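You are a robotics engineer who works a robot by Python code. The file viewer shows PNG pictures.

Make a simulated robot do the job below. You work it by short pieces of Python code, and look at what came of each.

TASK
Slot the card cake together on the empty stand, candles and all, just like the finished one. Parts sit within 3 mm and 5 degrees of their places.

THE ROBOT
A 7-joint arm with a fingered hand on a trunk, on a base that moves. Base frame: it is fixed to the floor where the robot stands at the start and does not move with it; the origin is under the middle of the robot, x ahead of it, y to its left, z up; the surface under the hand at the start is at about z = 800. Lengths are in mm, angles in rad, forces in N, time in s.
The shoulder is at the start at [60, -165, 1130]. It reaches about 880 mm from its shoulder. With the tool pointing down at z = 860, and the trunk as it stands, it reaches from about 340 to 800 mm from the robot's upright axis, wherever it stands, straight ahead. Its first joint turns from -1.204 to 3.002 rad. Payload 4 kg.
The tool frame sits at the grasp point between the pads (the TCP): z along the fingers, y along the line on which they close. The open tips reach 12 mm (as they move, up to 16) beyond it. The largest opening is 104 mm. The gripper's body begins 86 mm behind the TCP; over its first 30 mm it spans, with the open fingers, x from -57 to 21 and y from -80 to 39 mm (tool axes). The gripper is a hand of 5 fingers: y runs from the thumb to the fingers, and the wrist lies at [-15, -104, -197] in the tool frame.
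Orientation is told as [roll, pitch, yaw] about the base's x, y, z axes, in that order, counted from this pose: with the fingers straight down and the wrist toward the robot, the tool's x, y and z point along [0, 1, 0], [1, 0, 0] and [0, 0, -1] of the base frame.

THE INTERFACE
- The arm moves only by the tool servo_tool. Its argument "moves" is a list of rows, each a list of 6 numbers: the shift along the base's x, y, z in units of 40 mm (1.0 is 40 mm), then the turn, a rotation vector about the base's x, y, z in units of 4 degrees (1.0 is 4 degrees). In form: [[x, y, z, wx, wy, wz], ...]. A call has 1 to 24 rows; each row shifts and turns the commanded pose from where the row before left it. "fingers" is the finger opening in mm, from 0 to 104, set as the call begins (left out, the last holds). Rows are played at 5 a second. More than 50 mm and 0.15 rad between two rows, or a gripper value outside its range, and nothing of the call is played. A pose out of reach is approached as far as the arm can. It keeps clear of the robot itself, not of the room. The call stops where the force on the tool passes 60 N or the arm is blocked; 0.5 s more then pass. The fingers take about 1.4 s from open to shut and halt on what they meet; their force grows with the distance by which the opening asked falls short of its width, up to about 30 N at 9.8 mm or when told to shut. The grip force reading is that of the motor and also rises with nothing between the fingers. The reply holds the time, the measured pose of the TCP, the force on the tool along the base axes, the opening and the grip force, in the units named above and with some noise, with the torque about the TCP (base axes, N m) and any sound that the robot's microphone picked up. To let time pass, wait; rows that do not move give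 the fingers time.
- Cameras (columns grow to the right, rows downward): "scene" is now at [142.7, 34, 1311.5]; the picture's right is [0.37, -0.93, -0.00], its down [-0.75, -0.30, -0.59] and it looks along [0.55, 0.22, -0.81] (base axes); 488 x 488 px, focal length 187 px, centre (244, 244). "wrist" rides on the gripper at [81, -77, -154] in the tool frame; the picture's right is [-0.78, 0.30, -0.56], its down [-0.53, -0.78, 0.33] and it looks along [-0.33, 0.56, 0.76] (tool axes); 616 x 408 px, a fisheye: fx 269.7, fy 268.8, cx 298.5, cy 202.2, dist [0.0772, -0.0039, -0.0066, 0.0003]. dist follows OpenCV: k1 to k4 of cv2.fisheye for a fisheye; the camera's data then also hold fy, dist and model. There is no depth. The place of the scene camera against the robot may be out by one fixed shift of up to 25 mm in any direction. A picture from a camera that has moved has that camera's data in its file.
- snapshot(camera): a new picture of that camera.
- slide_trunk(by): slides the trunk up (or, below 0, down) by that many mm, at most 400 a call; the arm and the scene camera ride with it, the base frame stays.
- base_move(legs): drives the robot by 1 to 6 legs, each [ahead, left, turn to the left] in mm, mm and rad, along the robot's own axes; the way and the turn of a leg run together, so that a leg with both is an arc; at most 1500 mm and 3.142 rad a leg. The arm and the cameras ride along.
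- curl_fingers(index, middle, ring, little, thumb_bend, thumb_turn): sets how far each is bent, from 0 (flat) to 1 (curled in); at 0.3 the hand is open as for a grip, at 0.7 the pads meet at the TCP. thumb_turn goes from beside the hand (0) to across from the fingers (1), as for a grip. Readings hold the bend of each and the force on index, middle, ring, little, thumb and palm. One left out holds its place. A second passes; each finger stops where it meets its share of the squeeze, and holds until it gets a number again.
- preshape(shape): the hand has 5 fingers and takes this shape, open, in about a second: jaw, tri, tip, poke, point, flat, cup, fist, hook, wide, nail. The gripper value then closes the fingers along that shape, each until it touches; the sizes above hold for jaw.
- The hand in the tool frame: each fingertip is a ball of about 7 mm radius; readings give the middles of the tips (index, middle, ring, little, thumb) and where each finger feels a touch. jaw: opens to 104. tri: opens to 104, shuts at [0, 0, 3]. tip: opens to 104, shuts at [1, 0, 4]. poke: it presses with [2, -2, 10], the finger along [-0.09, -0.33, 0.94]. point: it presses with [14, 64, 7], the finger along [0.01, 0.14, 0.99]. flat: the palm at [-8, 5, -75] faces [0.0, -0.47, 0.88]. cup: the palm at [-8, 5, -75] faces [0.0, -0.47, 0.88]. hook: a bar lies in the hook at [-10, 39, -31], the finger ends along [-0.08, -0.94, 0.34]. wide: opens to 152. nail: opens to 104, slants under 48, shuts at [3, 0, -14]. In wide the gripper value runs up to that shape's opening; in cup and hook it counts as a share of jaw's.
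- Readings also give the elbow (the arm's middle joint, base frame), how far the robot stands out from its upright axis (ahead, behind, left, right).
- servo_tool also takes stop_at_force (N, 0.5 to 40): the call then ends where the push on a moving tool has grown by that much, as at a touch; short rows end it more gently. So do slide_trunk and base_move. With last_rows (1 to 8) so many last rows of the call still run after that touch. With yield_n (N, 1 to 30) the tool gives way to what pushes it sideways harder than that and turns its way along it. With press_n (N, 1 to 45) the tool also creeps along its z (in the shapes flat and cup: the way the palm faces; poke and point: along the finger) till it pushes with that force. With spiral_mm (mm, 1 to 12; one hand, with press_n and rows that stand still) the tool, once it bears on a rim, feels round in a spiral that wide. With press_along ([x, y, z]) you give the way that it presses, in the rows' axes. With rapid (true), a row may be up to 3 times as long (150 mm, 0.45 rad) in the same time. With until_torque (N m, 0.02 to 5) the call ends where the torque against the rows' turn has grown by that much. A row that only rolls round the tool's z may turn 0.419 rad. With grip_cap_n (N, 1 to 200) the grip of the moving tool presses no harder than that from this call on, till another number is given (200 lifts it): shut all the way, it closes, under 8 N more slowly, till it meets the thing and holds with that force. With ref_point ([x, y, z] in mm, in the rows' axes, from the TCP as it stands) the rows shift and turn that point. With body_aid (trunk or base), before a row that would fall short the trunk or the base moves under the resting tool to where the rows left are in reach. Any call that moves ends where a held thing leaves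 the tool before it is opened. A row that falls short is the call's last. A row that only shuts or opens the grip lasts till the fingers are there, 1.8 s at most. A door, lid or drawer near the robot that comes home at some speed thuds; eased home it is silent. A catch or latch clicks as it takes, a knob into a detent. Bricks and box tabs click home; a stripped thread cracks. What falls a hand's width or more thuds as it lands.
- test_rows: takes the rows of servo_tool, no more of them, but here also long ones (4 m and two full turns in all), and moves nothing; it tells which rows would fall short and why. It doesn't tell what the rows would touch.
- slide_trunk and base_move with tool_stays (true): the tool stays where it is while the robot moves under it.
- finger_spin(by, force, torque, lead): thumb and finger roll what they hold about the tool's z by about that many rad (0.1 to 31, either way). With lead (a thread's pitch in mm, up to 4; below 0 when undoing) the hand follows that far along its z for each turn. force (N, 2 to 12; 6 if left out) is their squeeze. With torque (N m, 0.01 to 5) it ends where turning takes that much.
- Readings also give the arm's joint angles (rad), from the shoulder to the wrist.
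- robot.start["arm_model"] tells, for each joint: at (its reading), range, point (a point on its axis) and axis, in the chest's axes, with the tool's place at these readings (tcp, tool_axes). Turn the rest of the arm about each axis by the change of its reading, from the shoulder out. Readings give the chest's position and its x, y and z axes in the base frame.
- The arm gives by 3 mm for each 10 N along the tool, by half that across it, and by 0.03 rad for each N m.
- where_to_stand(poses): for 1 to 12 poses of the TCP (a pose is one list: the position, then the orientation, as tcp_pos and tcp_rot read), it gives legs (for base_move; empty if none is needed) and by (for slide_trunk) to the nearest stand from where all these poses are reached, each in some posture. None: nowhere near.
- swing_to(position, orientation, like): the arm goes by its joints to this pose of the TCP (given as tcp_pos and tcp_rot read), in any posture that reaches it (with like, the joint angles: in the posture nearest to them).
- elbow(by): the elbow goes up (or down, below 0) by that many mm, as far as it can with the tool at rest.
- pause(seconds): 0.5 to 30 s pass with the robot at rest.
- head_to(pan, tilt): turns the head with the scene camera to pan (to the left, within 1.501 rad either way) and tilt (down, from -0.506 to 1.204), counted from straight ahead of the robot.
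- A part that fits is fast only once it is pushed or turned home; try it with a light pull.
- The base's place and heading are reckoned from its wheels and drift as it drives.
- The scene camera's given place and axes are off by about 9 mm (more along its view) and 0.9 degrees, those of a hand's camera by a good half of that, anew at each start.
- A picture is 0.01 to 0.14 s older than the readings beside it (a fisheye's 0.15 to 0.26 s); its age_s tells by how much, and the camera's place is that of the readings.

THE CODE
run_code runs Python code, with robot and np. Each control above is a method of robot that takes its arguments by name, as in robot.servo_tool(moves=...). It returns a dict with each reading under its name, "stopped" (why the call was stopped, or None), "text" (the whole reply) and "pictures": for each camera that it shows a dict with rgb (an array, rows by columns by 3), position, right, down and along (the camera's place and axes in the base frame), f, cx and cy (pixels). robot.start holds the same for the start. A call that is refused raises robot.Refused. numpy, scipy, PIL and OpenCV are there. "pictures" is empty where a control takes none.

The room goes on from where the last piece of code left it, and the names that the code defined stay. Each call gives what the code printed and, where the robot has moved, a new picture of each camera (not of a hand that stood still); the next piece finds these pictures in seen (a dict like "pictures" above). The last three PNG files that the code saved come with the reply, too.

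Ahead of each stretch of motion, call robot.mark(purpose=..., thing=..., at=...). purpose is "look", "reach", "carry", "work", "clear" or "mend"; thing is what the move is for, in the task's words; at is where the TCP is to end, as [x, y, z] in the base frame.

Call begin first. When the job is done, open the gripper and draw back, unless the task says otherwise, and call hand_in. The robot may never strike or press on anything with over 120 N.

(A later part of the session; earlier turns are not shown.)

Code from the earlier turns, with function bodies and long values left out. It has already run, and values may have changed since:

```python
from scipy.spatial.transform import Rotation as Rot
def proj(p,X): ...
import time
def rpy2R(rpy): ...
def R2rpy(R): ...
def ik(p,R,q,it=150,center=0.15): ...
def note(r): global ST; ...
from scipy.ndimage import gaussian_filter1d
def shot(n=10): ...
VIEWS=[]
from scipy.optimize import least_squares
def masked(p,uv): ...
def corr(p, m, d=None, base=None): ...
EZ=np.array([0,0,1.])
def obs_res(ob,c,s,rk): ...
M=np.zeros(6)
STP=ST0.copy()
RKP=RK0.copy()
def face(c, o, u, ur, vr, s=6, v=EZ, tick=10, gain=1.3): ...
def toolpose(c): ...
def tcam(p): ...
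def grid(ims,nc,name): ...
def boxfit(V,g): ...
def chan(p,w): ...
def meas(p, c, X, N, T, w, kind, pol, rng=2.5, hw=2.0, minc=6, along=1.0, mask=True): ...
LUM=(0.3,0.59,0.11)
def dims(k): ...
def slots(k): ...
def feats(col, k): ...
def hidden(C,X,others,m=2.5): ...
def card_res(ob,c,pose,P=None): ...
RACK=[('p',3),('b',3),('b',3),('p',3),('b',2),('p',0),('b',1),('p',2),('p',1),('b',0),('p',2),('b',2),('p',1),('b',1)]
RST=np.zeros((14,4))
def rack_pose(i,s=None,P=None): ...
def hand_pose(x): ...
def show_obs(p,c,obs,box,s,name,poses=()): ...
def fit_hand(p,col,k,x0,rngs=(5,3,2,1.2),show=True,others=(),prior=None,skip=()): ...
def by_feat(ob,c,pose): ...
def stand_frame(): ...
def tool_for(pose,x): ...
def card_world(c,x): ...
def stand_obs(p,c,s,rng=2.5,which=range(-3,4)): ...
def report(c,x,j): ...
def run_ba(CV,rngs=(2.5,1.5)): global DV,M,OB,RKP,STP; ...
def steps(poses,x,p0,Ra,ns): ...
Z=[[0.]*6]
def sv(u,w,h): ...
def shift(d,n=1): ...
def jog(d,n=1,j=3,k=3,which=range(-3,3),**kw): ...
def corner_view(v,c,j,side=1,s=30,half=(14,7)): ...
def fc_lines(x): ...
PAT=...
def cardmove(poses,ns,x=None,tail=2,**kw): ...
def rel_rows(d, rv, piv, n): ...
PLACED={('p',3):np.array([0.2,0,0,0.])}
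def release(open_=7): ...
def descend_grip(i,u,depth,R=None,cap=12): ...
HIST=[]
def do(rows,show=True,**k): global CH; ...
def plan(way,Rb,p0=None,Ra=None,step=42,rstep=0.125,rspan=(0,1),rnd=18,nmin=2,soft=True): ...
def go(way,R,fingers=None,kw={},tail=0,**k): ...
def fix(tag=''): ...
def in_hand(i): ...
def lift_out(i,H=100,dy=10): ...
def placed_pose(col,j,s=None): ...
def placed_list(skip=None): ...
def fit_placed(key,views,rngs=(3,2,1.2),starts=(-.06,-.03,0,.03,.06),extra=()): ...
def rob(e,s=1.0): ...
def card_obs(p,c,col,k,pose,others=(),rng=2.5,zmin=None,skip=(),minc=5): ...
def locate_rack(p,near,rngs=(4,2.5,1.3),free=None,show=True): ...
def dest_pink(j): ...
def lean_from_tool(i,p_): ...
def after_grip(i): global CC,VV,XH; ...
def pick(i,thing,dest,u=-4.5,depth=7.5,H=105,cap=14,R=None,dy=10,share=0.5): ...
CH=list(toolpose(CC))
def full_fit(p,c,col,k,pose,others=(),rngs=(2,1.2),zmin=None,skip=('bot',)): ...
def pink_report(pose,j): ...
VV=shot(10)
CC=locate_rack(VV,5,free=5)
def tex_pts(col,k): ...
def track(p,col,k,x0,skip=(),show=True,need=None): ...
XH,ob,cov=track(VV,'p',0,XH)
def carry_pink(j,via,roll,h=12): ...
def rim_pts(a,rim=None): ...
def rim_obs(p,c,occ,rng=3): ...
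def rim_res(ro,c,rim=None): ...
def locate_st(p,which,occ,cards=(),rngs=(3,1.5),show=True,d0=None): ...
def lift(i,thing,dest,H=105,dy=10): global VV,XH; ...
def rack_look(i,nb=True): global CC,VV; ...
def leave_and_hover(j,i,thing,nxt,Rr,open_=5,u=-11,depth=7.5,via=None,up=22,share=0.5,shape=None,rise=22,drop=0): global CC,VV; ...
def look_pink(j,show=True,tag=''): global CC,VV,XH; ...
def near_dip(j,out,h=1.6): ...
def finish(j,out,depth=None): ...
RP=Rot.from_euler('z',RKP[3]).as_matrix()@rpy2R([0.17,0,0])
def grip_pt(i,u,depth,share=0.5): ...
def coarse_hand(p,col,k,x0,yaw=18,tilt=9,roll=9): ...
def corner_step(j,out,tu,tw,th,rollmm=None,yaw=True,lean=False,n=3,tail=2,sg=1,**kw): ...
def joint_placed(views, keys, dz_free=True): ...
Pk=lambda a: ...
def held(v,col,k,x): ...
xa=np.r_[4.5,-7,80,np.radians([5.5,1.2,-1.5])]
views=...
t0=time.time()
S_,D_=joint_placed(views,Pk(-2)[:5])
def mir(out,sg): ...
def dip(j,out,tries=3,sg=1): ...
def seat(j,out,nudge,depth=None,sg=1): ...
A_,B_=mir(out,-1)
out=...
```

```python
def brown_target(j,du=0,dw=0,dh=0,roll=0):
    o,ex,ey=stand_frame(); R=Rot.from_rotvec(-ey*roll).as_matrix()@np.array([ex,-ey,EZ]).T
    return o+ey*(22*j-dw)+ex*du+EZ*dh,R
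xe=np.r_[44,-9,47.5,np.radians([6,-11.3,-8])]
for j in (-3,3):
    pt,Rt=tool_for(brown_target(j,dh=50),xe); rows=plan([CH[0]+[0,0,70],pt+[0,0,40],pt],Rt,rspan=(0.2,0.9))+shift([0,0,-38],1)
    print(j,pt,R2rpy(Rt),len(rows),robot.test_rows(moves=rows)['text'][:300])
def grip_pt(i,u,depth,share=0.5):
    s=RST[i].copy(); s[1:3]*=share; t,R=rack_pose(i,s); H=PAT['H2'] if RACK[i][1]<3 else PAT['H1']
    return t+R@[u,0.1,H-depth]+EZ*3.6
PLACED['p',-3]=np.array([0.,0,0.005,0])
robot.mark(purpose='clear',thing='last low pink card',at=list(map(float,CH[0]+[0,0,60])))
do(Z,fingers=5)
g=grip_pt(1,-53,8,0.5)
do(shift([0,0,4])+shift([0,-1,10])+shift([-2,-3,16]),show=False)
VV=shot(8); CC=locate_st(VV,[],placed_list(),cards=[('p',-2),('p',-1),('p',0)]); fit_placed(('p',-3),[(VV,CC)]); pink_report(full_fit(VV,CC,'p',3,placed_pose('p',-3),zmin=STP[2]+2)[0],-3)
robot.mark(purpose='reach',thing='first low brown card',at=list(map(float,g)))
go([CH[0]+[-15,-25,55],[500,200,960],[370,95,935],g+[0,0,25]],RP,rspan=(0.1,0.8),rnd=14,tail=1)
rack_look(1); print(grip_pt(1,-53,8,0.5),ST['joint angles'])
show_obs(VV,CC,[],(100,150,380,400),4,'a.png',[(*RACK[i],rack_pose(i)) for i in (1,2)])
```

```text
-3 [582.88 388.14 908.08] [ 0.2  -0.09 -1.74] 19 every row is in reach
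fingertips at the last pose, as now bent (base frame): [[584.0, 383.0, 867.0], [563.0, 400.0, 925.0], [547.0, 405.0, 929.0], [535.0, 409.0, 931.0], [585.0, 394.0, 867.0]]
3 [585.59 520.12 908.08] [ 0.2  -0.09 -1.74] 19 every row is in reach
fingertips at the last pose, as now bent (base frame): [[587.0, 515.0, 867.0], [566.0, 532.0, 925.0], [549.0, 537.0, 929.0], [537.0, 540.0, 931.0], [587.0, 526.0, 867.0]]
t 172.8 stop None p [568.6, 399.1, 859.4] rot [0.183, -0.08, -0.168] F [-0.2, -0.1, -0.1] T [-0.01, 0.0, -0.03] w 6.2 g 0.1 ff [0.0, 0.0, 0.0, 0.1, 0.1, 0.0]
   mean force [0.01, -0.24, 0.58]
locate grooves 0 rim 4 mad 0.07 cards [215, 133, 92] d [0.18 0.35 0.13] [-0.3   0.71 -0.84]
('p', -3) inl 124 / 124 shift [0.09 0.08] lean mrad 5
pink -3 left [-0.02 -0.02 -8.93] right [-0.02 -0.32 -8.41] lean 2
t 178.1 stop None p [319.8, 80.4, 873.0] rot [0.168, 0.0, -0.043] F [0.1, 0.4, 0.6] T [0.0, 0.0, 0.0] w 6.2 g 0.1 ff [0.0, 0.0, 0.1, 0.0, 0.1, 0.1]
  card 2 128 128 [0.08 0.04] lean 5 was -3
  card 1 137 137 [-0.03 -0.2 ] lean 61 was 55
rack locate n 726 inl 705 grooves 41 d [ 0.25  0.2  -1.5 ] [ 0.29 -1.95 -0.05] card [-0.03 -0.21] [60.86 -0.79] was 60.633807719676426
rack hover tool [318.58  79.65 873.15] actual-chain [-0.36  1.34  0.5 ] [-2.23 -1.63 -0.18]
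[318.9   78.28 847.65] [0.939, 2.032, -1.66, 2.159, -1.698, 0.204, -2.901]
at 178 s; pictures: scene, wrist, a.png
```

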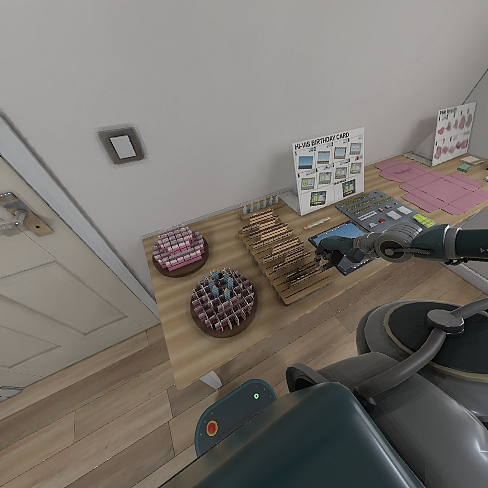

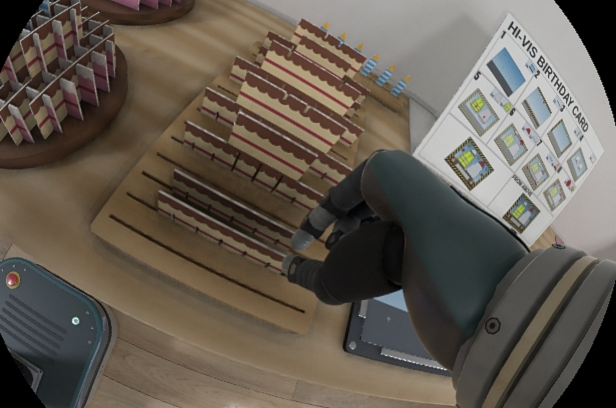

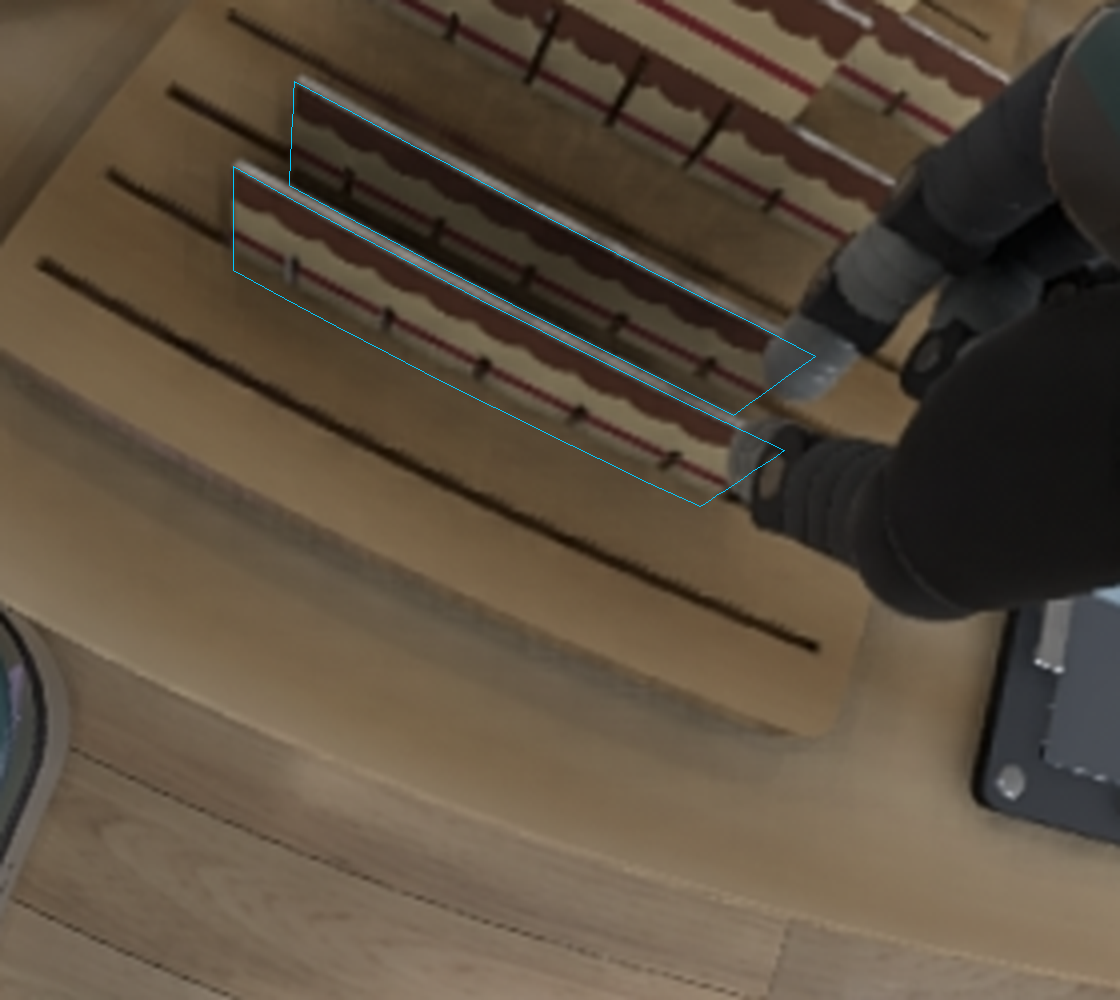

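```python
def pick(i,thing,dest,u=-4.5,depth=7.5,H=105,cap=14,R=None,dy=10,share=0.5):
    g=grip_pt(i,u,depth,share); Rr=rpy2R([0,0,RKP[3]]) if R is None else R; e=HIST[-1][2]*[0.5,0.5,0]
    r=go([g-e+[0,0,depth+9],g-e],Rr,step=9,rnd=2,rspan=(0,0.4),kw=dict(stop_at_force=4))
    if r['stopped']: print('STOPPED'); return False
    r=do(Z*2,fingers=0,grip_cap_n=cap); print('   tips',r['fingertips'][:2],r['fingertips'][4])
    after_grip(i)
    if r['finger forces'][4]<2 or abs(RST[i,2])>0.066 or abs(r['mean force'][0])>0.9: print('CHECK GRIP'); return False
    return lift(i,thing,dest,H,dy)
ok=pick(1,'first low brown card',[583,388,872],u=-53,depth=8,R=RP,H=105,cap=12,dy=0,share=0.4)
print(ok,ST['fingertips'][0],ST['fingertips'][4],ST['joint angles']); print(by_feat(VV['ob'],tcam(VV),hand_pose(XH)))
show_obs(VV,tcam(VV),[VV.get('ob',[])],(130,160,330,310),6,'a.png')
t,R=hand_pose(XH); face(tcam(VV),t-R[:,1],-R[:,0],(-65,65),(-8,52),9,v=R[:,2],tick=10).save('b.png')
```

```text
t 179.6 stop None p [320.9, 79.7, 846.6] rot [0.168, 0.0, -0.043] F [-0.7, -0.5, 0.4] T [0.0, -0.03, -0.02] w 6.2 g 0.1 ff [0.0, 0.0, 0.2, 0.0, 0.0, 0.0]
t 181.1 stop None p [320.6, 79.8, 846.7] rot [0.167, -0.002, -0.044] F [-0.6, -0.2, 0.0] T [0.03, 0.02, -0.04] w 0.1 g 12.4 ff [10.0, 0.0, 0.0, 0.0, 10.8, 0.0]
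   mean force [-0.71, 0.22, 0.02]
   tips [[1.9, 5.1, 4.3], [-8.5, -2.3, -55.0]] [-0.5, -6.0, 3.0]
rack locate n 696 inl 679 grooves 28 d [-0.21 -0.72  1.51] [-0.93 -0.18  0.29] card [0.02 0.  ] [61.02  0.1 ] was 72.87475247540502
grip tool [319.72  79.68 848.65] actual-chain [0.84 2.06 1.  ] [-1.49 -2.99  0.97]
   lean from tool 48
t 184.0 stop None p [319.7, 77.9, 951.0] rot [0.166, -0.002, -0.044] F [-0.6, 0.8, -0.4] T [0.03, 0.02, 0.02] w 0.1 g 12.3 ff [10.4, 0.0, 0.0, 0.0, 10.3, 0.0]
hand fit t [42.44 -8.14 47.9 ] deg [  3.11 -11.13  -6.87] sd [0.17 0.19 0.57] [0.09 0.44 0.18] n 164 inl 162 mad 0.063
True [1.9, 5.1, 4.3] [-0.1, -5.4, 2.9] [0.185, 2.327, -1.138, 2.229, -2.136, -0.204, -2.157]
stripe1:29/0.05/0.05 scal1:63/-0.04/0.15 top1:30/0.00/0.06 slot:14/0.01/0.07 bot:28/-0.04/0.08
at 184 s; pictures: scene, wrist, a.png, b.png
```

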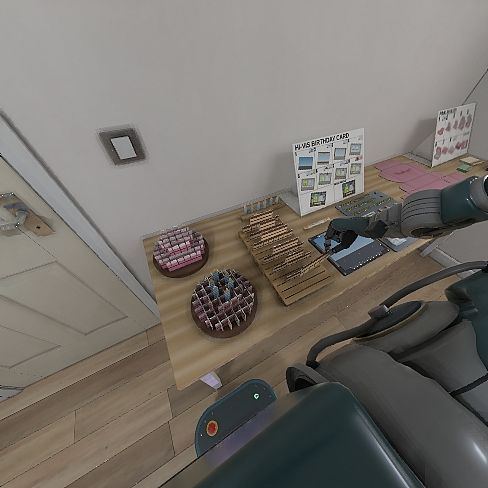

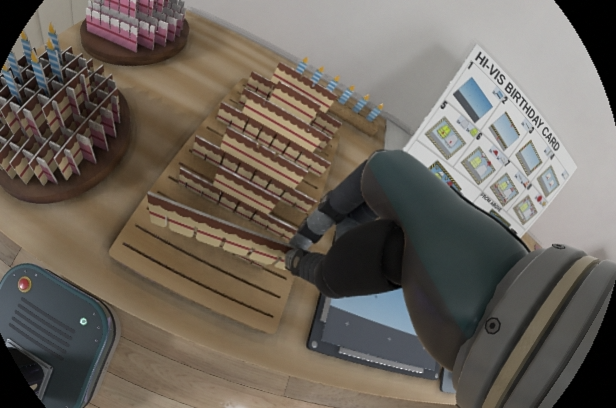

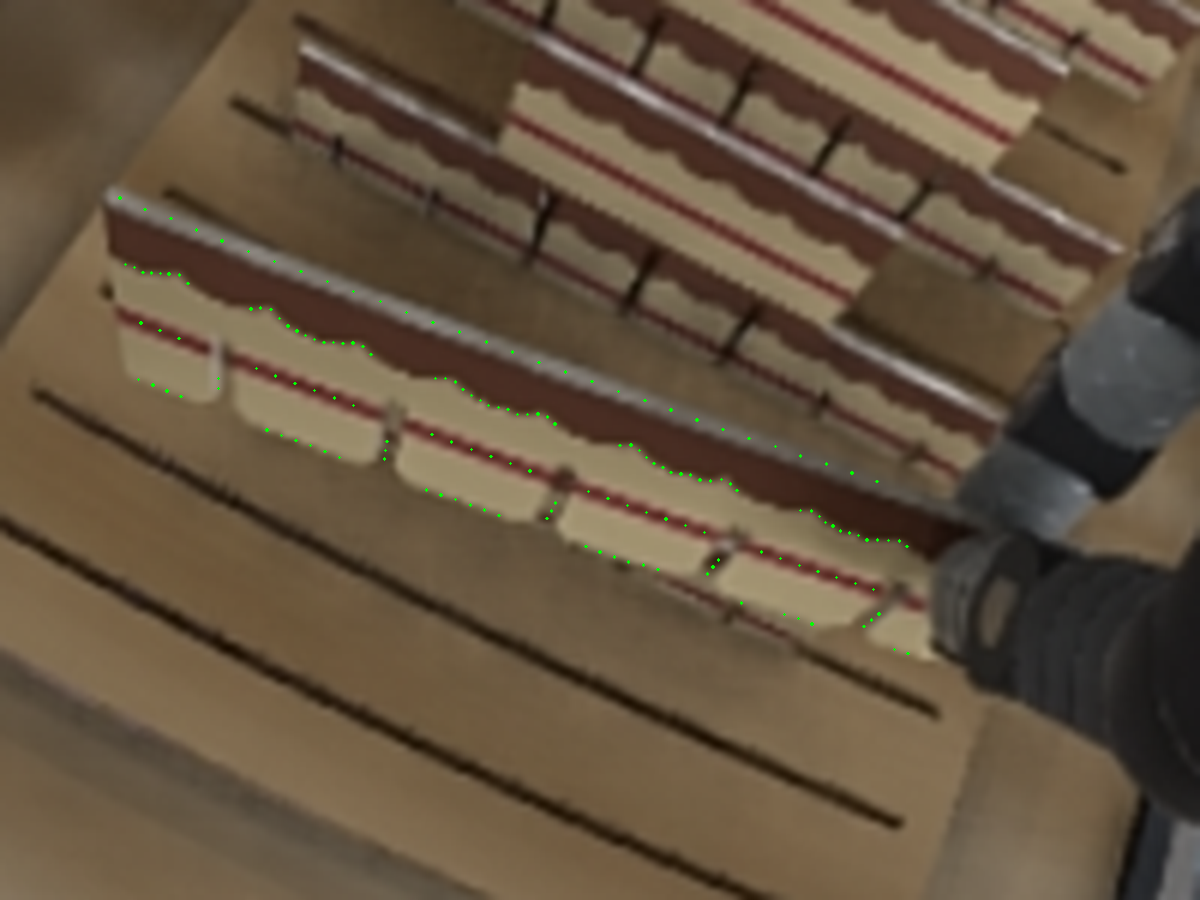

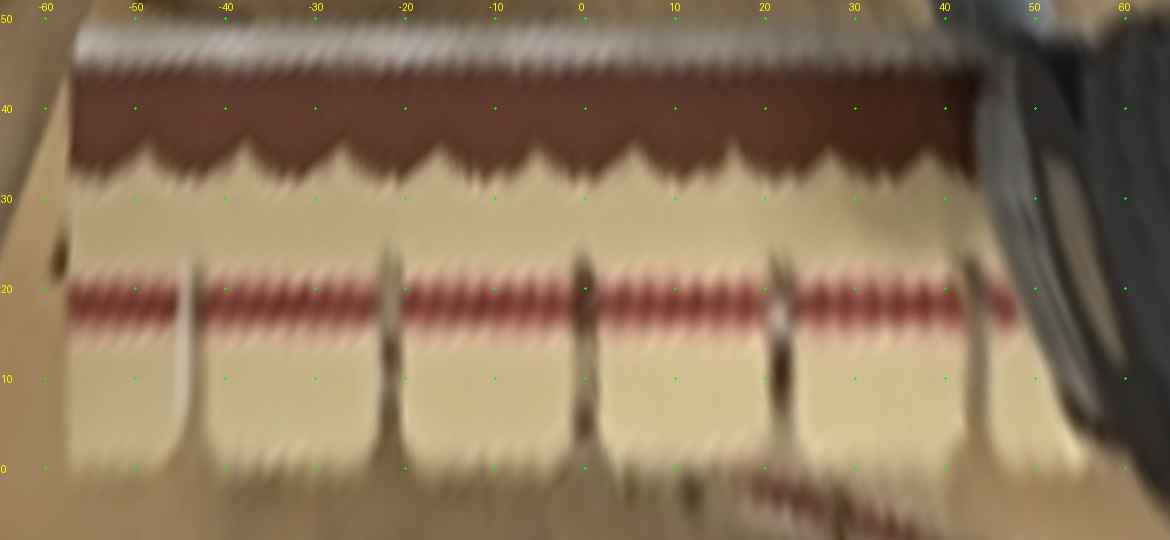

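```python
def meas_along(p,c,X,N,T,w,kind,pol,rng,hw,minc=6):
    S=chan(p,w); uv=proj(c,X); dn=(proj(c,X+0.5*N)-uv)*2; sc=np.linalg.norm(dn,axis=1); dn/=sc[:,None]
    tg=proj(c,X+0.5*T)-uv; tg/=np.linalg.norm(tg,axis=1,keepdims=True); nr=np.stack([-tg[:,1],tg[:,0]],1)
    o=np.arange(-rng-5,rng+5.01,0.1); G=pol*S(uv[:,None,:]+o[None,:,None]*dn[:,None,:])
    if kind=='edge': D=gaussian_filter1d(G,8,axis=1,order=1)*28
    else:
        G=gaussian_filter1d(G,7,axis=1); D=np.zeros_like(G)
        for i in range(len(X)):
            k=int(np.clip(hw*sc[i],2,4.5)*10); D[i,k:-k]=G[i,k:-k]-0.5*(G[i,:-2*k]+G[i,2*k:])
    D[:,:50]=-1e9; D[:,-50:]=-1e9; j=np.argmax(D,1); I=np.arange(len(X)); pk=D[I,j]; ok=(j>50)&(j<len(o)-51)&(pk>minc)&~masked(p,uv)
    return uv+o[j][:,None]*dn,nr,ok
_feats=feats; FCACHE={}
def feats(col,k,side=-1):
    if (col,k,side) in FCACHE: return FCACHE[col,k,side]
    F=_feats(col,k); L,U=dims(k); sl=np.array(slots(k),float)
    def add(n,fn,N,T,w,kind,pol,hw=2.,wt=1.,al=False): F.append(dict(n=n,fn=fn,N=np.array(N,float),T=np.array(T,float),w=w,kind=kind,pol=pol,hw=hw,wt=wt,al=al))
    if col=='b':
        add('gap',lambda P:np.stack([sl,sl*0-1,sl*0+P['hs1']],1),(1,0,0),(0,0,1),(1,-1,0),'ridge',-1,3.2,wt=1.3,al=True)
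        for sg in (1,-1):
            E=[(L,'hs1')]+([(U,'hs2')] if U else [])
            add('send',lambda P,sg=sg,E=E:np.array([[sg*a,-1,P[b]] for a,b in E]),(sg,0,0),(0,0,1),(1,-1,0),'edge',-1,wt=1.,al=True)
            E=np.array([(L,h) for h in (36,38,40,42)]+([(U,h) for h in (76,78,80,82)] if U else []))
            add('iend',lambda P,sg=sg,E=E:np.stack([sg*E[:,0],E[:,0]*0-1,E[:,1]],1),(sg,0,0),(0,0,1),LUM,'edge',1,wt=0.6,al=True)
    else:
        far=lambda u,m:np.abs(u[:,None]-sl).min(1)>m
        for t,half in ((1,L),(2,U)):
            if half==0: continue
            u=np.arange(-half+3,half-2,3.); u=u[far(u,5)&((np.abs(u)>U+3) if t==1 and U>0 else True)]
            add('ptop%d'%t,lambda P,u=u,t=t:np.stack([u,u*0,u*0+P['H%d'%t]],1),(0,1,0),(1,0,0),(0,1,0),'ridge',1,2.5)
    if side>0: F=[dict(f,fn=(lambda P,g=f['fn']:g(P)*[1,-1,1])) for f in F]
    FCACHE[col,k,side]=F; return F
def card_obs(p,c,col,k,pose,others=(),rng=2.5,zmin=None,skip=(),minc=5):
    t,R=pose; ob=[]; dv=t+R[:,2]*45-c['position']; kk=(dv@R[:,1])/abs(dv@R[:,2])
    for f in feats(col,k,-1 if kk>0 else 1):
        n=f['n']
        if n in skip or (n in('send','iend') and 'end' in skip): continue
        if n.startswith('ptop'):
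            if abs(kk)>0.07: continue
        elif abs(kk)<0.17 and not n.startswith('top'): continue
        Q=f['fn'](PAT)
        if len(Q)==0: continue
        X=t+Q@R.T; T=np.tile(f['T'],(len(Q),1)); N=np.tile(f['N'],(len(Q),1))
        if n.startswith('top') and abs(kk)<0.3: N=np.tile([0,1.,0],(len(Q),1))
        if 'slope' in f: T[:,2]=f['slope']*0.8; N[:,0]=-f['slope']*0.8
        if f.get('al'): uv,nr,ok=meas_along(p,c,X,N@R.T,T@R.T,f['w'],f['kind'],f['pol'],rng,f['hw'],minc=8)
        else: uv,nr,ok,off,pk=meas(p,c,X,N@R.T,T@R.T,f['w'],f['kind'],f['pol'],rng=rng,hw=2.5 if n.startswith('top') and abs(kk)<0.3 else f['hw'],minc=minc,along=0.3 if 'slope' in f else 1)
        ok&=~hidden(c['position'],X,others)
        if zmin is not None: ok&=X[:,2]>zmin
        if ok.any(): ob.append((f,ok,uv[ok],nr[ok]))
    return ob
XH,ob,cov=fit_hand(VV,'b',3,XH,rngs=(2.5,2,1.5,1.2)); print(by_feat(ob,tcam(VV),hand_pose(XH)))
t,R=hand_pose(XH); face(tcam(VV),t-R[:,1],-R[:,0],(-65,65),(-8,52),9,v=R[:,2],tick=11).save('b.png')
print(ST['text'])
pt,Rt=tool_for(brown_target(-3,dh=54),XH); way=[[360,85,975],[520,170,985],pt+[-10,-40,65],pt+[0,0,30],pt]
rows=plan(way,Rt,rspan=(0.2,0.85),rnd=14); print(pt,R2rpy(Rt),len(rows),robot.test_rows(moves=rows)['text'])
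```

```text
hand fit t [42.02 -7.5  49.83] deg [  3.41 -11.13  -6.83] sd [0.11 0.11 0.32] [0.07 0.37 0.15] n 174 inl 169 mad 0.067
stripe1:29/0.06/0.06 scal1:63/-0.05/0.13 top1:31/-0.00/0.07 slot:13/0.07/0.27 bot:28/-0.05/0.06 gap:5/0.11/0.11 send:1/-0.07/0.07 iend:4/-0.24/0.24
clock: 184.0
tcp_pos: [319.7, 77.9, 951.0]
tcp_rot: [0.166, -0.002, -0.044]
contact_force: [-0.6, 0.8, -0.4]
ft_torque: [0.03, 0.02, 0.02]
width: 0.1
grip_force: 12.3
shape: tip
bend: [0.7, 1.0, 1.0, 1.0, 0.7, 1.0]
finger forces: [10.4, 0.0, 0.0, 0.0, 10.3, 0.0]
fingertips: [[1.9, 5.1, 4.3], [-7.7, -1.6, -58.7], [-24.9, -4.5, -64.7], [-36.4, -5.0, -71.2], [-0.1, -5.4, 2.9]]
touch: [[1.1, 2.3, 3.3], -, -, -, [-0.2, -0.3, 2.9]]
joint angles: [0.185, 2.327, -1.138, 2.229, -2.136, -0.204, -2.157]
elbow: [48.4, 72.3, 1420.2]
joints allow a turn about the tool's z of: [2.443, -1.92]
trunk travel left (down, up): [-693.0, 217.0]
robot x, y, heading: [17.4, 500.9, -0.007]
stands out: [342.0, 240.0, 240.0, 520.0]
chest position: [22.3, 495.5, 1199.2]
chest axes: [[1.0, -0.0058, -0.0006], [0.0058, 1.0, 0.0038], [0.0006, -0.0038, 1.0]]
head pan, tilt: [-0.497, 0.85]
[584.55 386.59 914.77] [ 0.2  -0.05 -1.72] 22 would fall short: row 16, 17, 18, 19, 20, 22 (row 16: joint 1, 2 at its end (1 is at the shoulder); short by 16.0 mm and 0.087 rad; another posture of the arm reaches the last pose; with body_aid the robot looks for a place from which the rows are in reach)
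fingertips at the last pose, as now bent (base frame): [[586.0, 381.0, 911.0], [566.0, 395.0, 970.0], [548.0, 401.0, 973.0], [536.0, 403.0, 976.0], [585.0, 392.0, 911.0]]
at 184 s; pictures: scene, wrist, b.png
```

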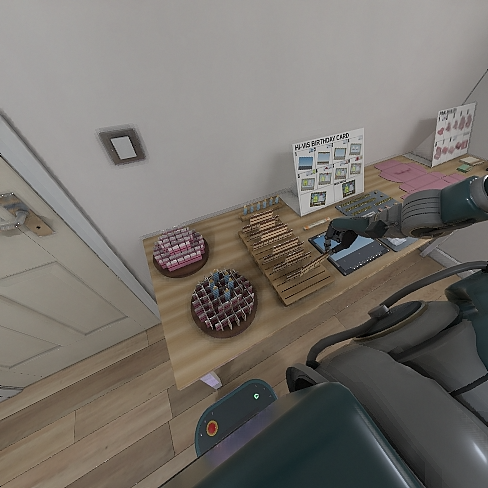

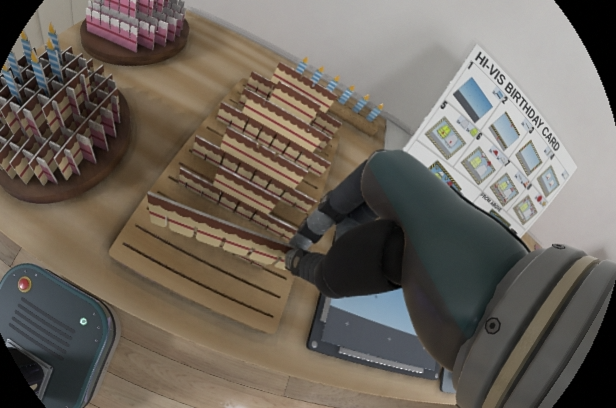

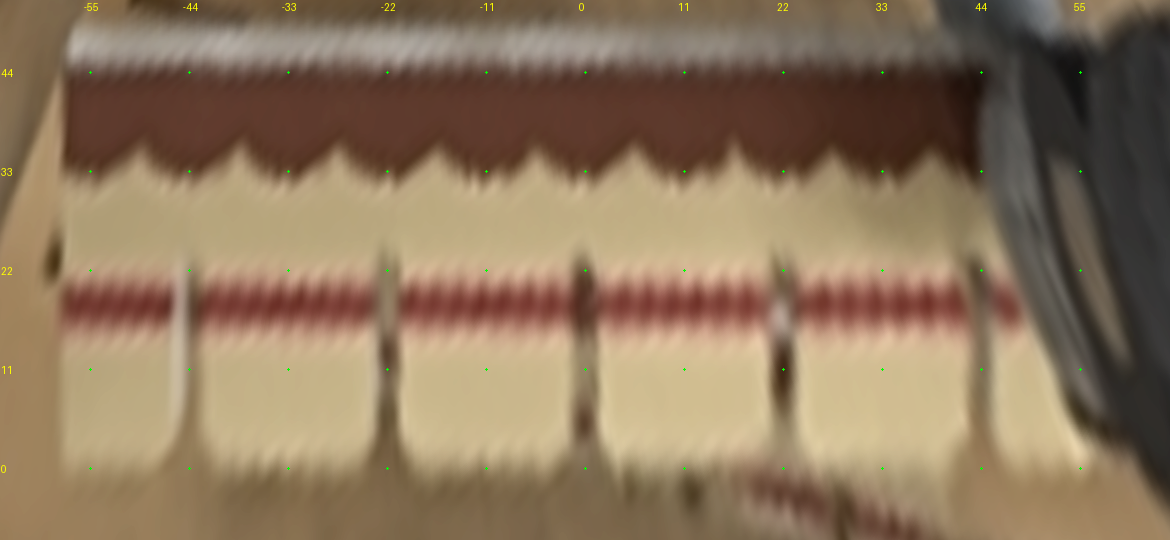

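```python
for rs in ((0.0,0.4),(0.05,0.6),(0.4,0.95),(0.6,0.95)):
    for way in ([[360,85,975],[520,170,985],pt+[-10,-40,65],pt+[0,0,30],pt],[[360,85,985],[580,100,1000],pt+[0,-60,75],pt+[0,0,30],pt]):
        rows=plan(way,Rt,rspan=rs,rnd=14); print(rs,len(rows),robot.test_rows(moves=rows)['text'].split('\n')[0][:170])
# own model: postures along the way for a lower elbow
ch=np.array(ST['chest position']); CA=np.array(ST['chest axes']).T
def ikw(p,R,q): return ik(CA.T@(np.array(p)-ch),CA.T@R,q,it=80)
for p,R in (([500,170,985],CH[1]),(pt,Rt)):
    for s in (ST['joint angles'],[1.4,1.0,-1.4,1.9,-2.1,1.2,-2.0]):
        q,e,m,pts=ikw(p,R,s); print(p,q,round(e,1),round(m,2),CA@pts[3]+ch)
```

```text
(0.0, 0.4) 24 every row is in reach
(0.0, 0.4) 24 every row is in reach
(0.05, 0.6) 23 every row is in reach
(0.05, 0.6) 24 every row is in reach
(0.4, 0.95) 23 would fall short: row 16, 17, 18, 19, 20, 21, 22 (row 16: joint 1, 2 at its end (1 is at the shoulder); short by 4.0 mm and 0.017 rad; another posture of the arm reaches 
(0.4, 0.95) 24 would fall short: row 10, 11, 12, 20, 21, 22, 23 (row 10: joint 2 at its end (1 is at the shoulder); short by 21.0 mm and 0.122 rad; another posture of the arm reaches th
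(0.6, 0.95) 24 would fall short: row 17, 18, 19, 20, 21, 22, 23 (row 17: joint 1, 2 at its end (1 is at the shoulder); short by 13.0 mm and 0.122 rad; another posture of the arm reaches
(0.6, 0.95) 24 would fall short: row 9, 10, 11, 12, 20, 21, 22, 23 (row 9: joint 2, 5 at its end (1 is at the shoulder); short by 5.0 mm and 0.017 rad; another posture of the arm reache
[500, 170, 985] [-0.28  2.08 -0.13  2.05 -1.73  0.37 -2.25] 0.0 0.46 [ 140.13   31.85 1349.  ]
[500, 170, 985] [ 1.19  1.55 -1.25  2.05 -1.86  0.9  -2.45] 0.0 0.46 [ 103.15   -8.43 1193.7 ]
[584.55 386.59 914.77] [ 1.73  0.27 -2.11  1.5  -1.7   1.73 -0.18] 0.0 0.28 [ 407.49  256.   1242.59]
[584.55 386.59 914.77] [ 1.74  0.26 -2.12  1.5  -1.7   1.72 -0.18] 0.0 0.28 [ 407.49  256.71 1243.83]
at 184 s; pictures: scene, wrist
```

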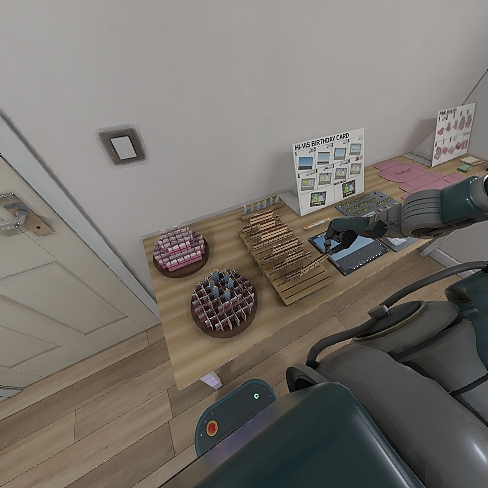

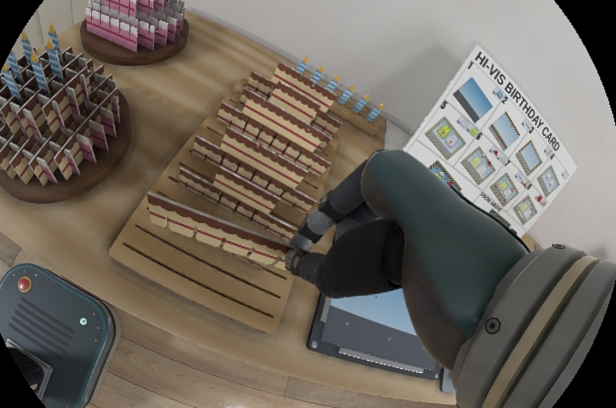

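```python
def locate_st(p,which,occ,cards=(),rngs=(3,1.5),show=True,d0=None,tprior=0.9):
    d=np.zeros(6) if d0 is None else np.array(d0,float)
    for rng in rngs:
        c=corr(p,M,d); p['which']=which; ob=stand_obs(p,c,STP,rng,which) if len(which) else []; ro=rim_obs(p,c,occ,rng)
        co=[(card_obs(p,c,key[0],abs(key[1]),placed_pose(*key),[o_ for o_ in occ if np.linalg.norm(o_[2][0]-placed_pose(*key)[0])>0.5 or o_[0]!=key[0]],rng,zmin=STP[2]+3,skip=('bot',)),placed_pose(*key)) for key in cards]
        def F(d):
            c=corr(p,M,d); return np.concatenate([rob(obs_res(ob,c,STP,RKP)/0.15,1.5),rob(rim_res(ro,c)/max(0.25,0.15*rng),1.2),d/([0.0015]*3+[tprior]*3)]+[rob(card_res(o_,c,ps)/max(0.3,0.15*rng))*0.4 for o_,ps in co])
        so=least_squares(F,d,x_scale=[.001]*3+[1]*3); d=so.x
    c=corr(p,M,d); c['d']=d; p['co']=[o_ for o_,_ in co]
    if show:
        e=np.concatenate([card_res(o_,c,ps) for o_,ps in co]+[np.zeros(1)])
        print('locate rim',len(ro[0]),'mad %.2f'%(np.median(np.abs(rim_res(ro,c))) if len(ro[0]) else 0),'cards',[sum(len(x[2]) for x in o_) for o_,_ in co],'mad %.2f'%np.median(np.abs(e)),'d',d[:3]*1000,d[3:])
    return c
def brown_report(pose,j):
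    t,R=pose; t0,R0_=brown_target(j); L=dims(abs(j))[0]
    A_=R0_.T@(t+R[:,0]*L-t0)-[L,0,0]; B_=R0_.T@(t-R[:,0]*L-t0)+[L,0,0]
    print('far end (u,w,h)',A_,' near end',B_,' lean deg %.2f'%np.degrees(R[:,2]@R0_[:,1])); return A_,B_
def look_brown(j,show=True,tag='',inside_=False):
    global XH,CC,VV
    k=abs(j); VV=shot(12); c0=corr(VV,M); p_,R_=toolpose(c0)
    oth=[(a,b,(R_.T@(t-p_),R_.T@R)) for a,b,(t,R) in placed_list()]
    XH1,ob,cov=fit_hand(VV,'b',k,XH,rngs=(4,3,2,1.2),show=False,others=oth); e=card_res(ob,tcam(VV),hand_pose(XH1))
    if (np.abs(e)<0.35).mean()<0.85 or len(e)<60:
        print('  coarse search'); XH1=coarse_hand(VV,'b',k,XH); XH1,ob,cov=fit_hand(VV,'b',k,XH1,rngs=(2,1.2),show=False,others=oth); e=card_res(ob,tcam(VV),hand_pose(XH1))
    XH=XH1; VV['XH']=XH.copy(); VV['ob']=ob
    CC=locate_st(VV,[],placed_list()+[('b',k,card_world(c0,XH))],cards=list(PLACED),show=show,rngs=(4,2.5,1.5),tprior=1.5)
    p_,R_=toolpose(CC); e2=p_-CH[0]; HIST.append((tag,p_,e2,Rot.from_matrix(R_@CH[1].T).as_rotvec()*1000)); print(tag,'tool',p_,'act-chain',e2,'in hand deg',np.degrees(XH[3:]),'z %.1f n %d inl %.2f sdz %.2f'%(XH[2],len(e),(np.abs(e)<0.35).mean(),cov[2,2]**.5))
    return brown_report(card_world(CC,XH),j)
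pt,Rt=tool_for(brown_target(-3,dw=3,dh=56),XH); way=[[360,85,980],[520,170,985],pt+[-10,-45,60],pt+[0,-6,25],pt]
print(robot.test_rows(moves=plan(way,Rt,rspan=(0.03,0.55),rnd=14))['text'][:100])
robot.mark(purpose='carry',thing='first low brown card',at=list(map(float,pt-[0,0,41])))
go(way,Rt,rspan=(0.03,0.55),rnd=14); print(ST['joint angles'],ST['elbow'])
out=look_brown(-3,tag='hover')
show_obs(VV,CC,[VV['ob']]+VV['co'],(60,100,400,408),3.4,'a.png',[('b',3,card_world(CC,XH))])
```

```text
every row is in reach
fingertips at the last pose, as now bent (base frame): [[586.0, 378.0, 913.0],
t 189.7 stop None p [584.5, 384.7, 916.2] rot [0.196, -0.047, -1.714] F [0.3, 1.0, -0.3] T [-0.01, -0.01, 0.0] w 0.1 g 12.5 ff [10.7, 0.0, 0.0, 0.0, 10.8, 0.1]
[1.438, 0.37, -1.745, 1.51, -2.04, 1.969, -0.241] [399.9, 229.9, 1177.7]
locate rim 29 mad 0.07 cards [98, 227, 0, 17, 0, 184, 80] mad 0.10 d [-1.12  4.27 -0.19] [0.22 0.94 0.54]
hover tool [584.37 384.98 915.16] act-chain [-0.12  1.4  -1.61] in hand deg [  4.59 -11.39  -6.67] z 50.4 n 179 inl 0.99 sdz 0.22
far end (u,w,h) [ 0.13  0.64 53.06]  near end [ 0.13  0.98 54.07]  lean deg 1.27
at 190 s; pictures: scene, wrist, a.png
```

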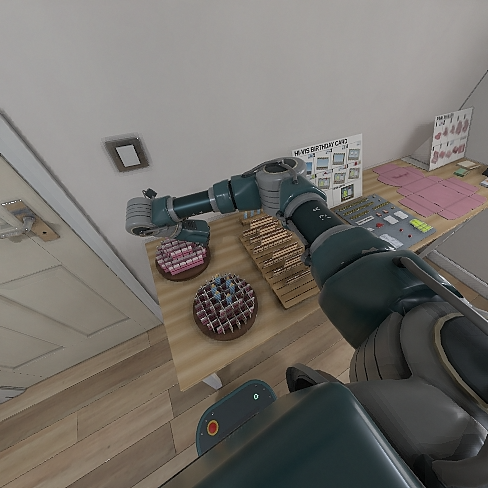

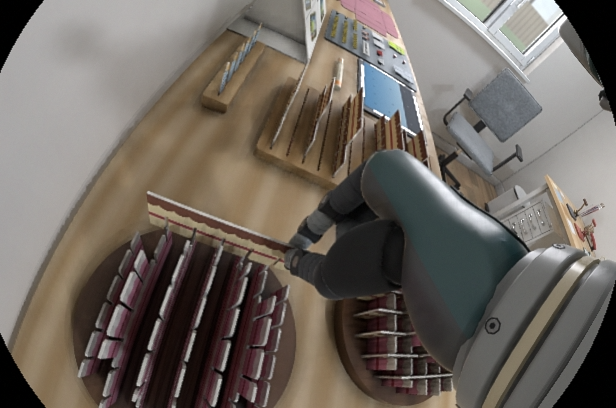

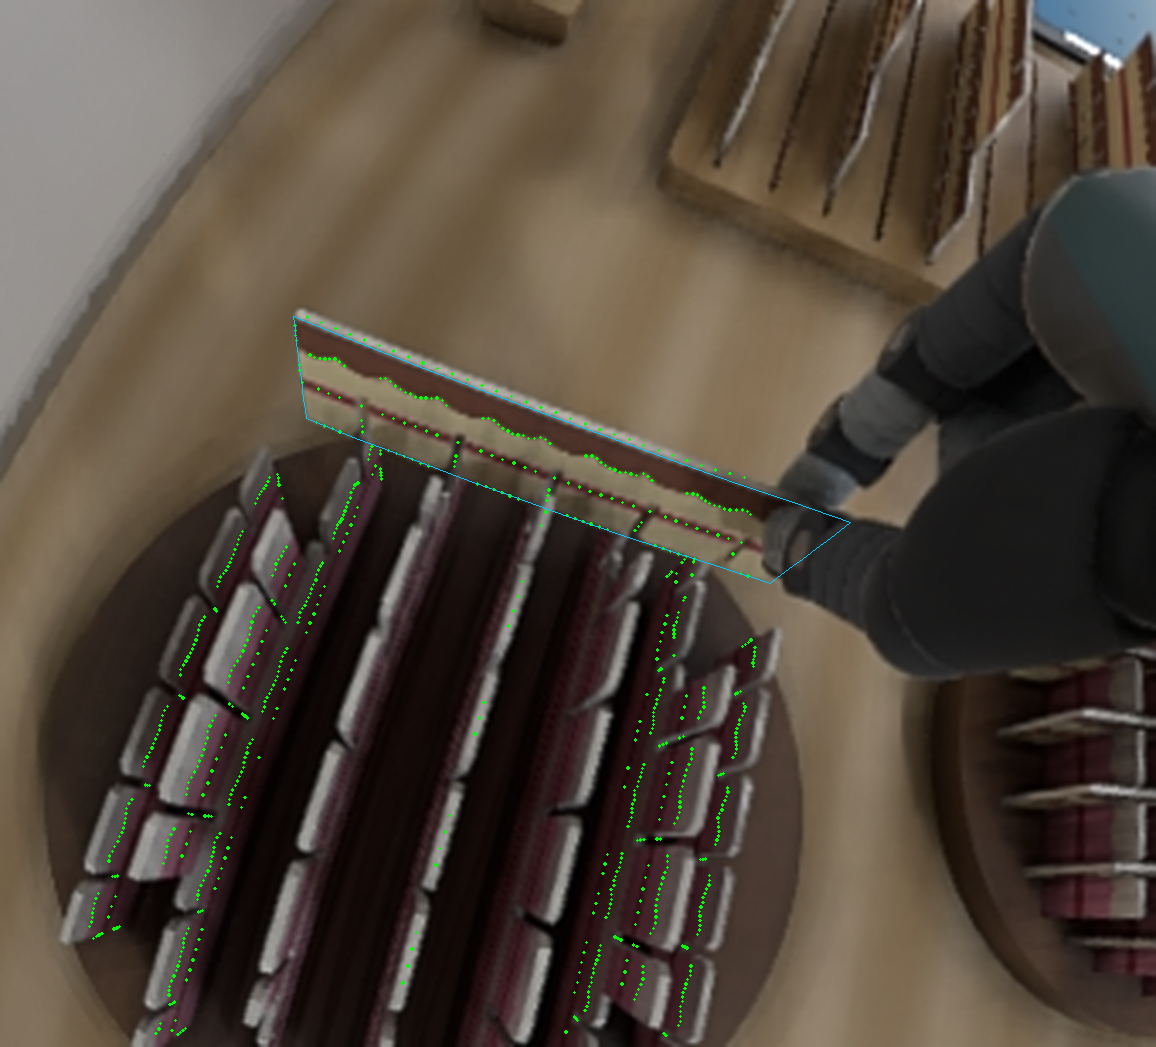

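```python
def brown_step(j,out,h,tu=0.,tw=0.,fixrot=True,lean=0.,n=3,pre=None,stop=5,tail=1):
    A_,B_=out; L=dims(abs(j))[0]; t0,B=brown_target(j); t,R=card_world(CC,XH); mid=(A_+B_)/2; rv=np.zeros(3)
    if fixrot: rv+=EZ*(A_[1]-B_[1])/(2*L)-B[:,1]*(A_[2]-B_[2])/(2*L)
    if lean: rv+=B[:,0]*lean*(R[:,2]@B[:,1])
    h1=h if pre is None else pre
    rows=rel_rows(B@np.array([tu-mid[0],tw-mid[1],h1-mid[2]]),rv,t,n)
    if pre is not None: rows+=shift([0,0,h-pre],max(1,int(np.ceil((pre-h)/7))))
    tt=robot.test_rows(moves=rows)['text'].split('\n')[0]
    if not tt.startswith('every'): print(tt); return None
    return do(rows+Z*tail,stop_at_force=stop)
# check the sign conventions on the model before moving
def predict(j,out,**k):
    A_,B_=out; L=dims(abs(j))[0]; t0,B=brown_target(j); t,R=card_world(CC,XH)
    rv=EZ*(A_[1]-B_[1])/(2*L)-B[:,1]*(A_[2]-B_[2])/(2*L)+B[:,0]*(R[:,2]@B[:,1]); brown_report((t,Rot.from_rotvec(rv).as_matrix()@R),j)
predict(-3,out)
```

```text
far end (u,w,h) [ 0.13  0.8  53.56]  near end [ 0.13  0.81 53.56]  lean deg 2.54
at 190 s; pictures: none, as the robot has not moved
```

```python
def brown_step(j,out,h,tu=0.,tw=0.,fixrot=True,lean=0.,n=3,pre=None,stop=5,tail=1):
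    A_,B_=out; L=dims(abs(j))[0]; t0,B=brown_target(j); t,R=card_world(CC,XH); mid=(A_+B_)/2; rv=np.zeros(3)
    if fixrot: rv+=EZ*(A_[1]-B_[1])/(2*L)-B[:,1]*(A_[2]-B_[2])/(2*L)
    if lean: rv-=B[:,0]*lean*(R[:,2]@B[:,1])
    h1=h if pre is None else pre
    rows=rel_rows(B@np.array([tu-mid[0],tw-mid[1],h1-mid[2]]),rv,t,n)
    if pre is not None: rows+=shift([0,0,h-pre],max(1,int(np.ceil((pre-h)/7))))
    tt=robot.test_rows(moves=rows)['text'].split('\n')[0]
    if not tt.startswith('every'): print(tt); return None
    return do(rows+Z*tail,stop_at_force=stop)
brown_step(-3,out,29,tu=0.2,pre=48,lean=0.7,n=2); out=look_brown(-3,tag='in slots')
show_obs(VV,CC,[VV['ob']],(110,160,340,340),5,'a.png')
```

```text
t 191.3 stop None p [584.5, 386.1, 891.6] rot [0.208, -0.06, -1.72] F [-0.9, -0.1, 0.4] T [0.04, -0.01, -0.02] w 0.1 g 11.9 ff [10.6, 0.1, 0.0, 0.1, 10.9, 0.0]
locate rim 22 mad 0.08 cards [60, 61, 0, 17, 0, 181, 64] mad 0.18 d [-0.53  3.56 -0.72] [-1.62  1.73 -0.04]
in slots tool [582.85 385.75 892.13] act-chain [-1.39  0.55  0.38] in hand deg [  4.82 -10.87  -7.17] z 49.9 n 162 inl 0.98 sdz 0.25
far end (u,w,h) [-0.86  0.36 32.08]  near end [-0.86  0.77 30.95]  lean deg 0.46
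at 191 s; pictures: scene, wrist, a.png
```

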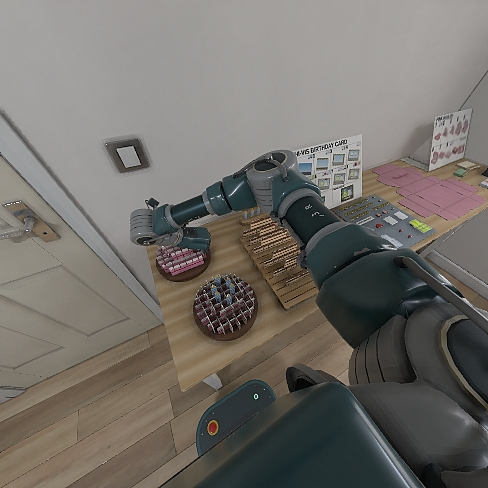

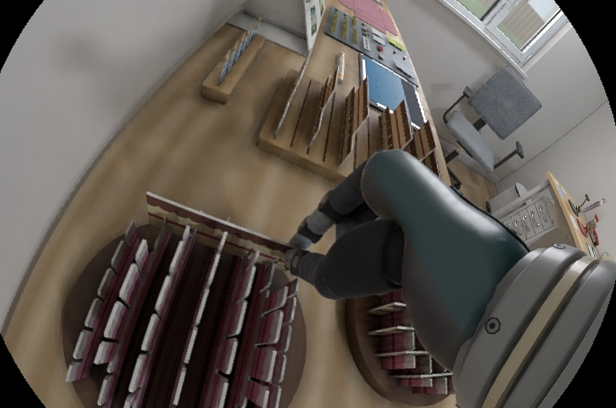

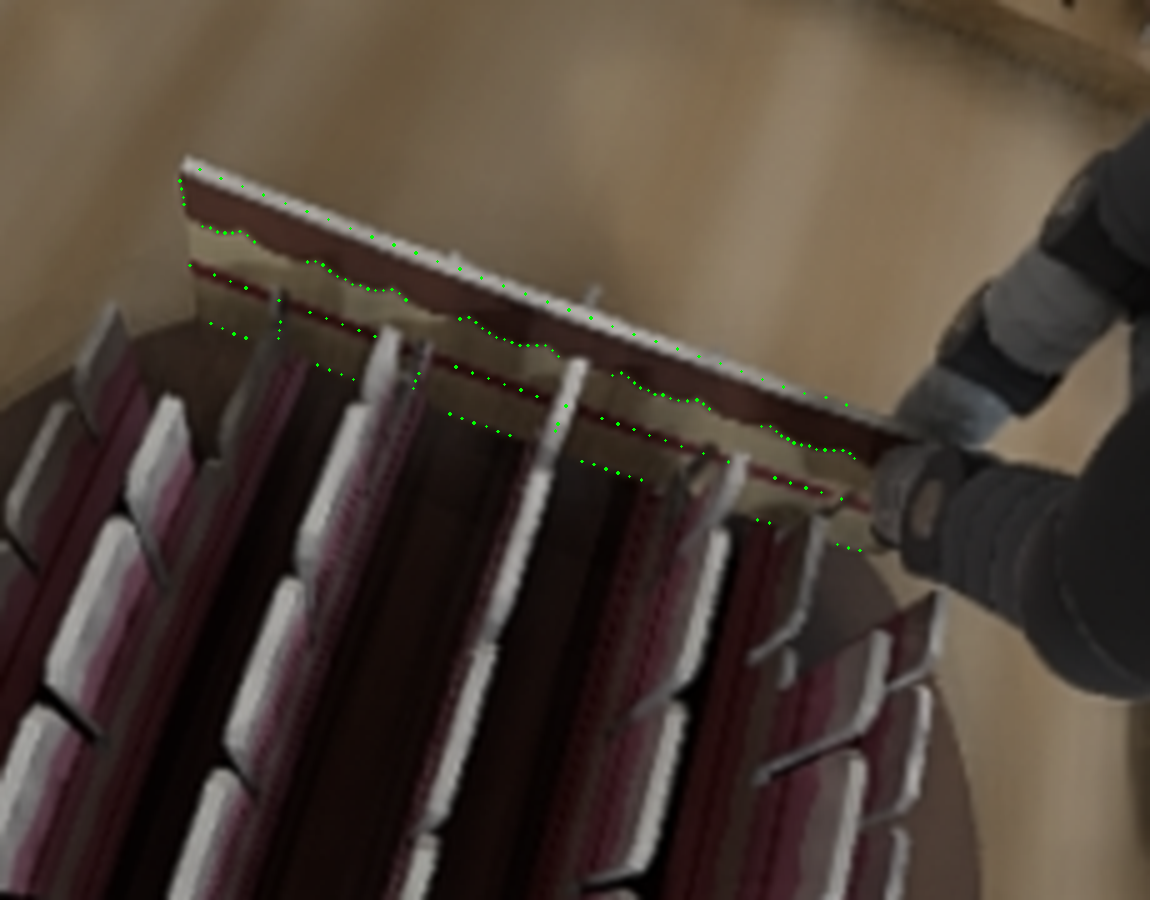

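```python
show_obs(VV,CC,VV['co'],(50,190,330,408),4.2,'a.png',[('p',abs(j),placed_pose('p',j)) for j in (2,3,-2)])
hb=[('b',3,card_world(CC,XH))]
for j in (3,2,-2,-3): 
    keep=PLACED['p',j].copy(); fit_placed(('p',j),[(VV,CC)],extra=hb,rngs=(2,1.3)); PLACED['p',j]=keep
print([by_feat(o_,CC,placed_pose(*k)) for o_,k in zip(VV['co'],PLACED)])
```

```text
('p', 3) inl 79 / 79 shift [0.22 0.05] lean mrad 8
('p', 2) inl 180 / 182 shift [0.07 0.28] lean mrad -19
('p', -2) inl 180 / 183 shift [-0.52  0.3 ] lean mrad -0
('p', -3) inl 69 / 69 shift [-0.18 -0.01] lean mrad 7
['stripe1:3/-0.57/0.57 scal1:48/-0.58/0.58 end:7/0.30/0.30 end:2/0.04/0.14', 'stripe1:2/-0.81/0.81 scal1:34/0.36/0.51 stripe2:17/-1.18/1.18 scal2:1/-0.69/0.69 end:2/-0.40/0.40 slot:5/-1.20/1.20', '', 'ptop2:17/0.24/0.24', '', 'stripe1:28/0.04/0.06 scal1:73/0.01/0.15 stripe2:18/-0.31/0.31 scal2:44/-0.53/0.53 end:1/0.00/0.00 slot:17/0.79/0.79', 'scal1:61/0.01/0.13 end:3/-0.48/0.48']
at 191 s; pictures: a.png
```

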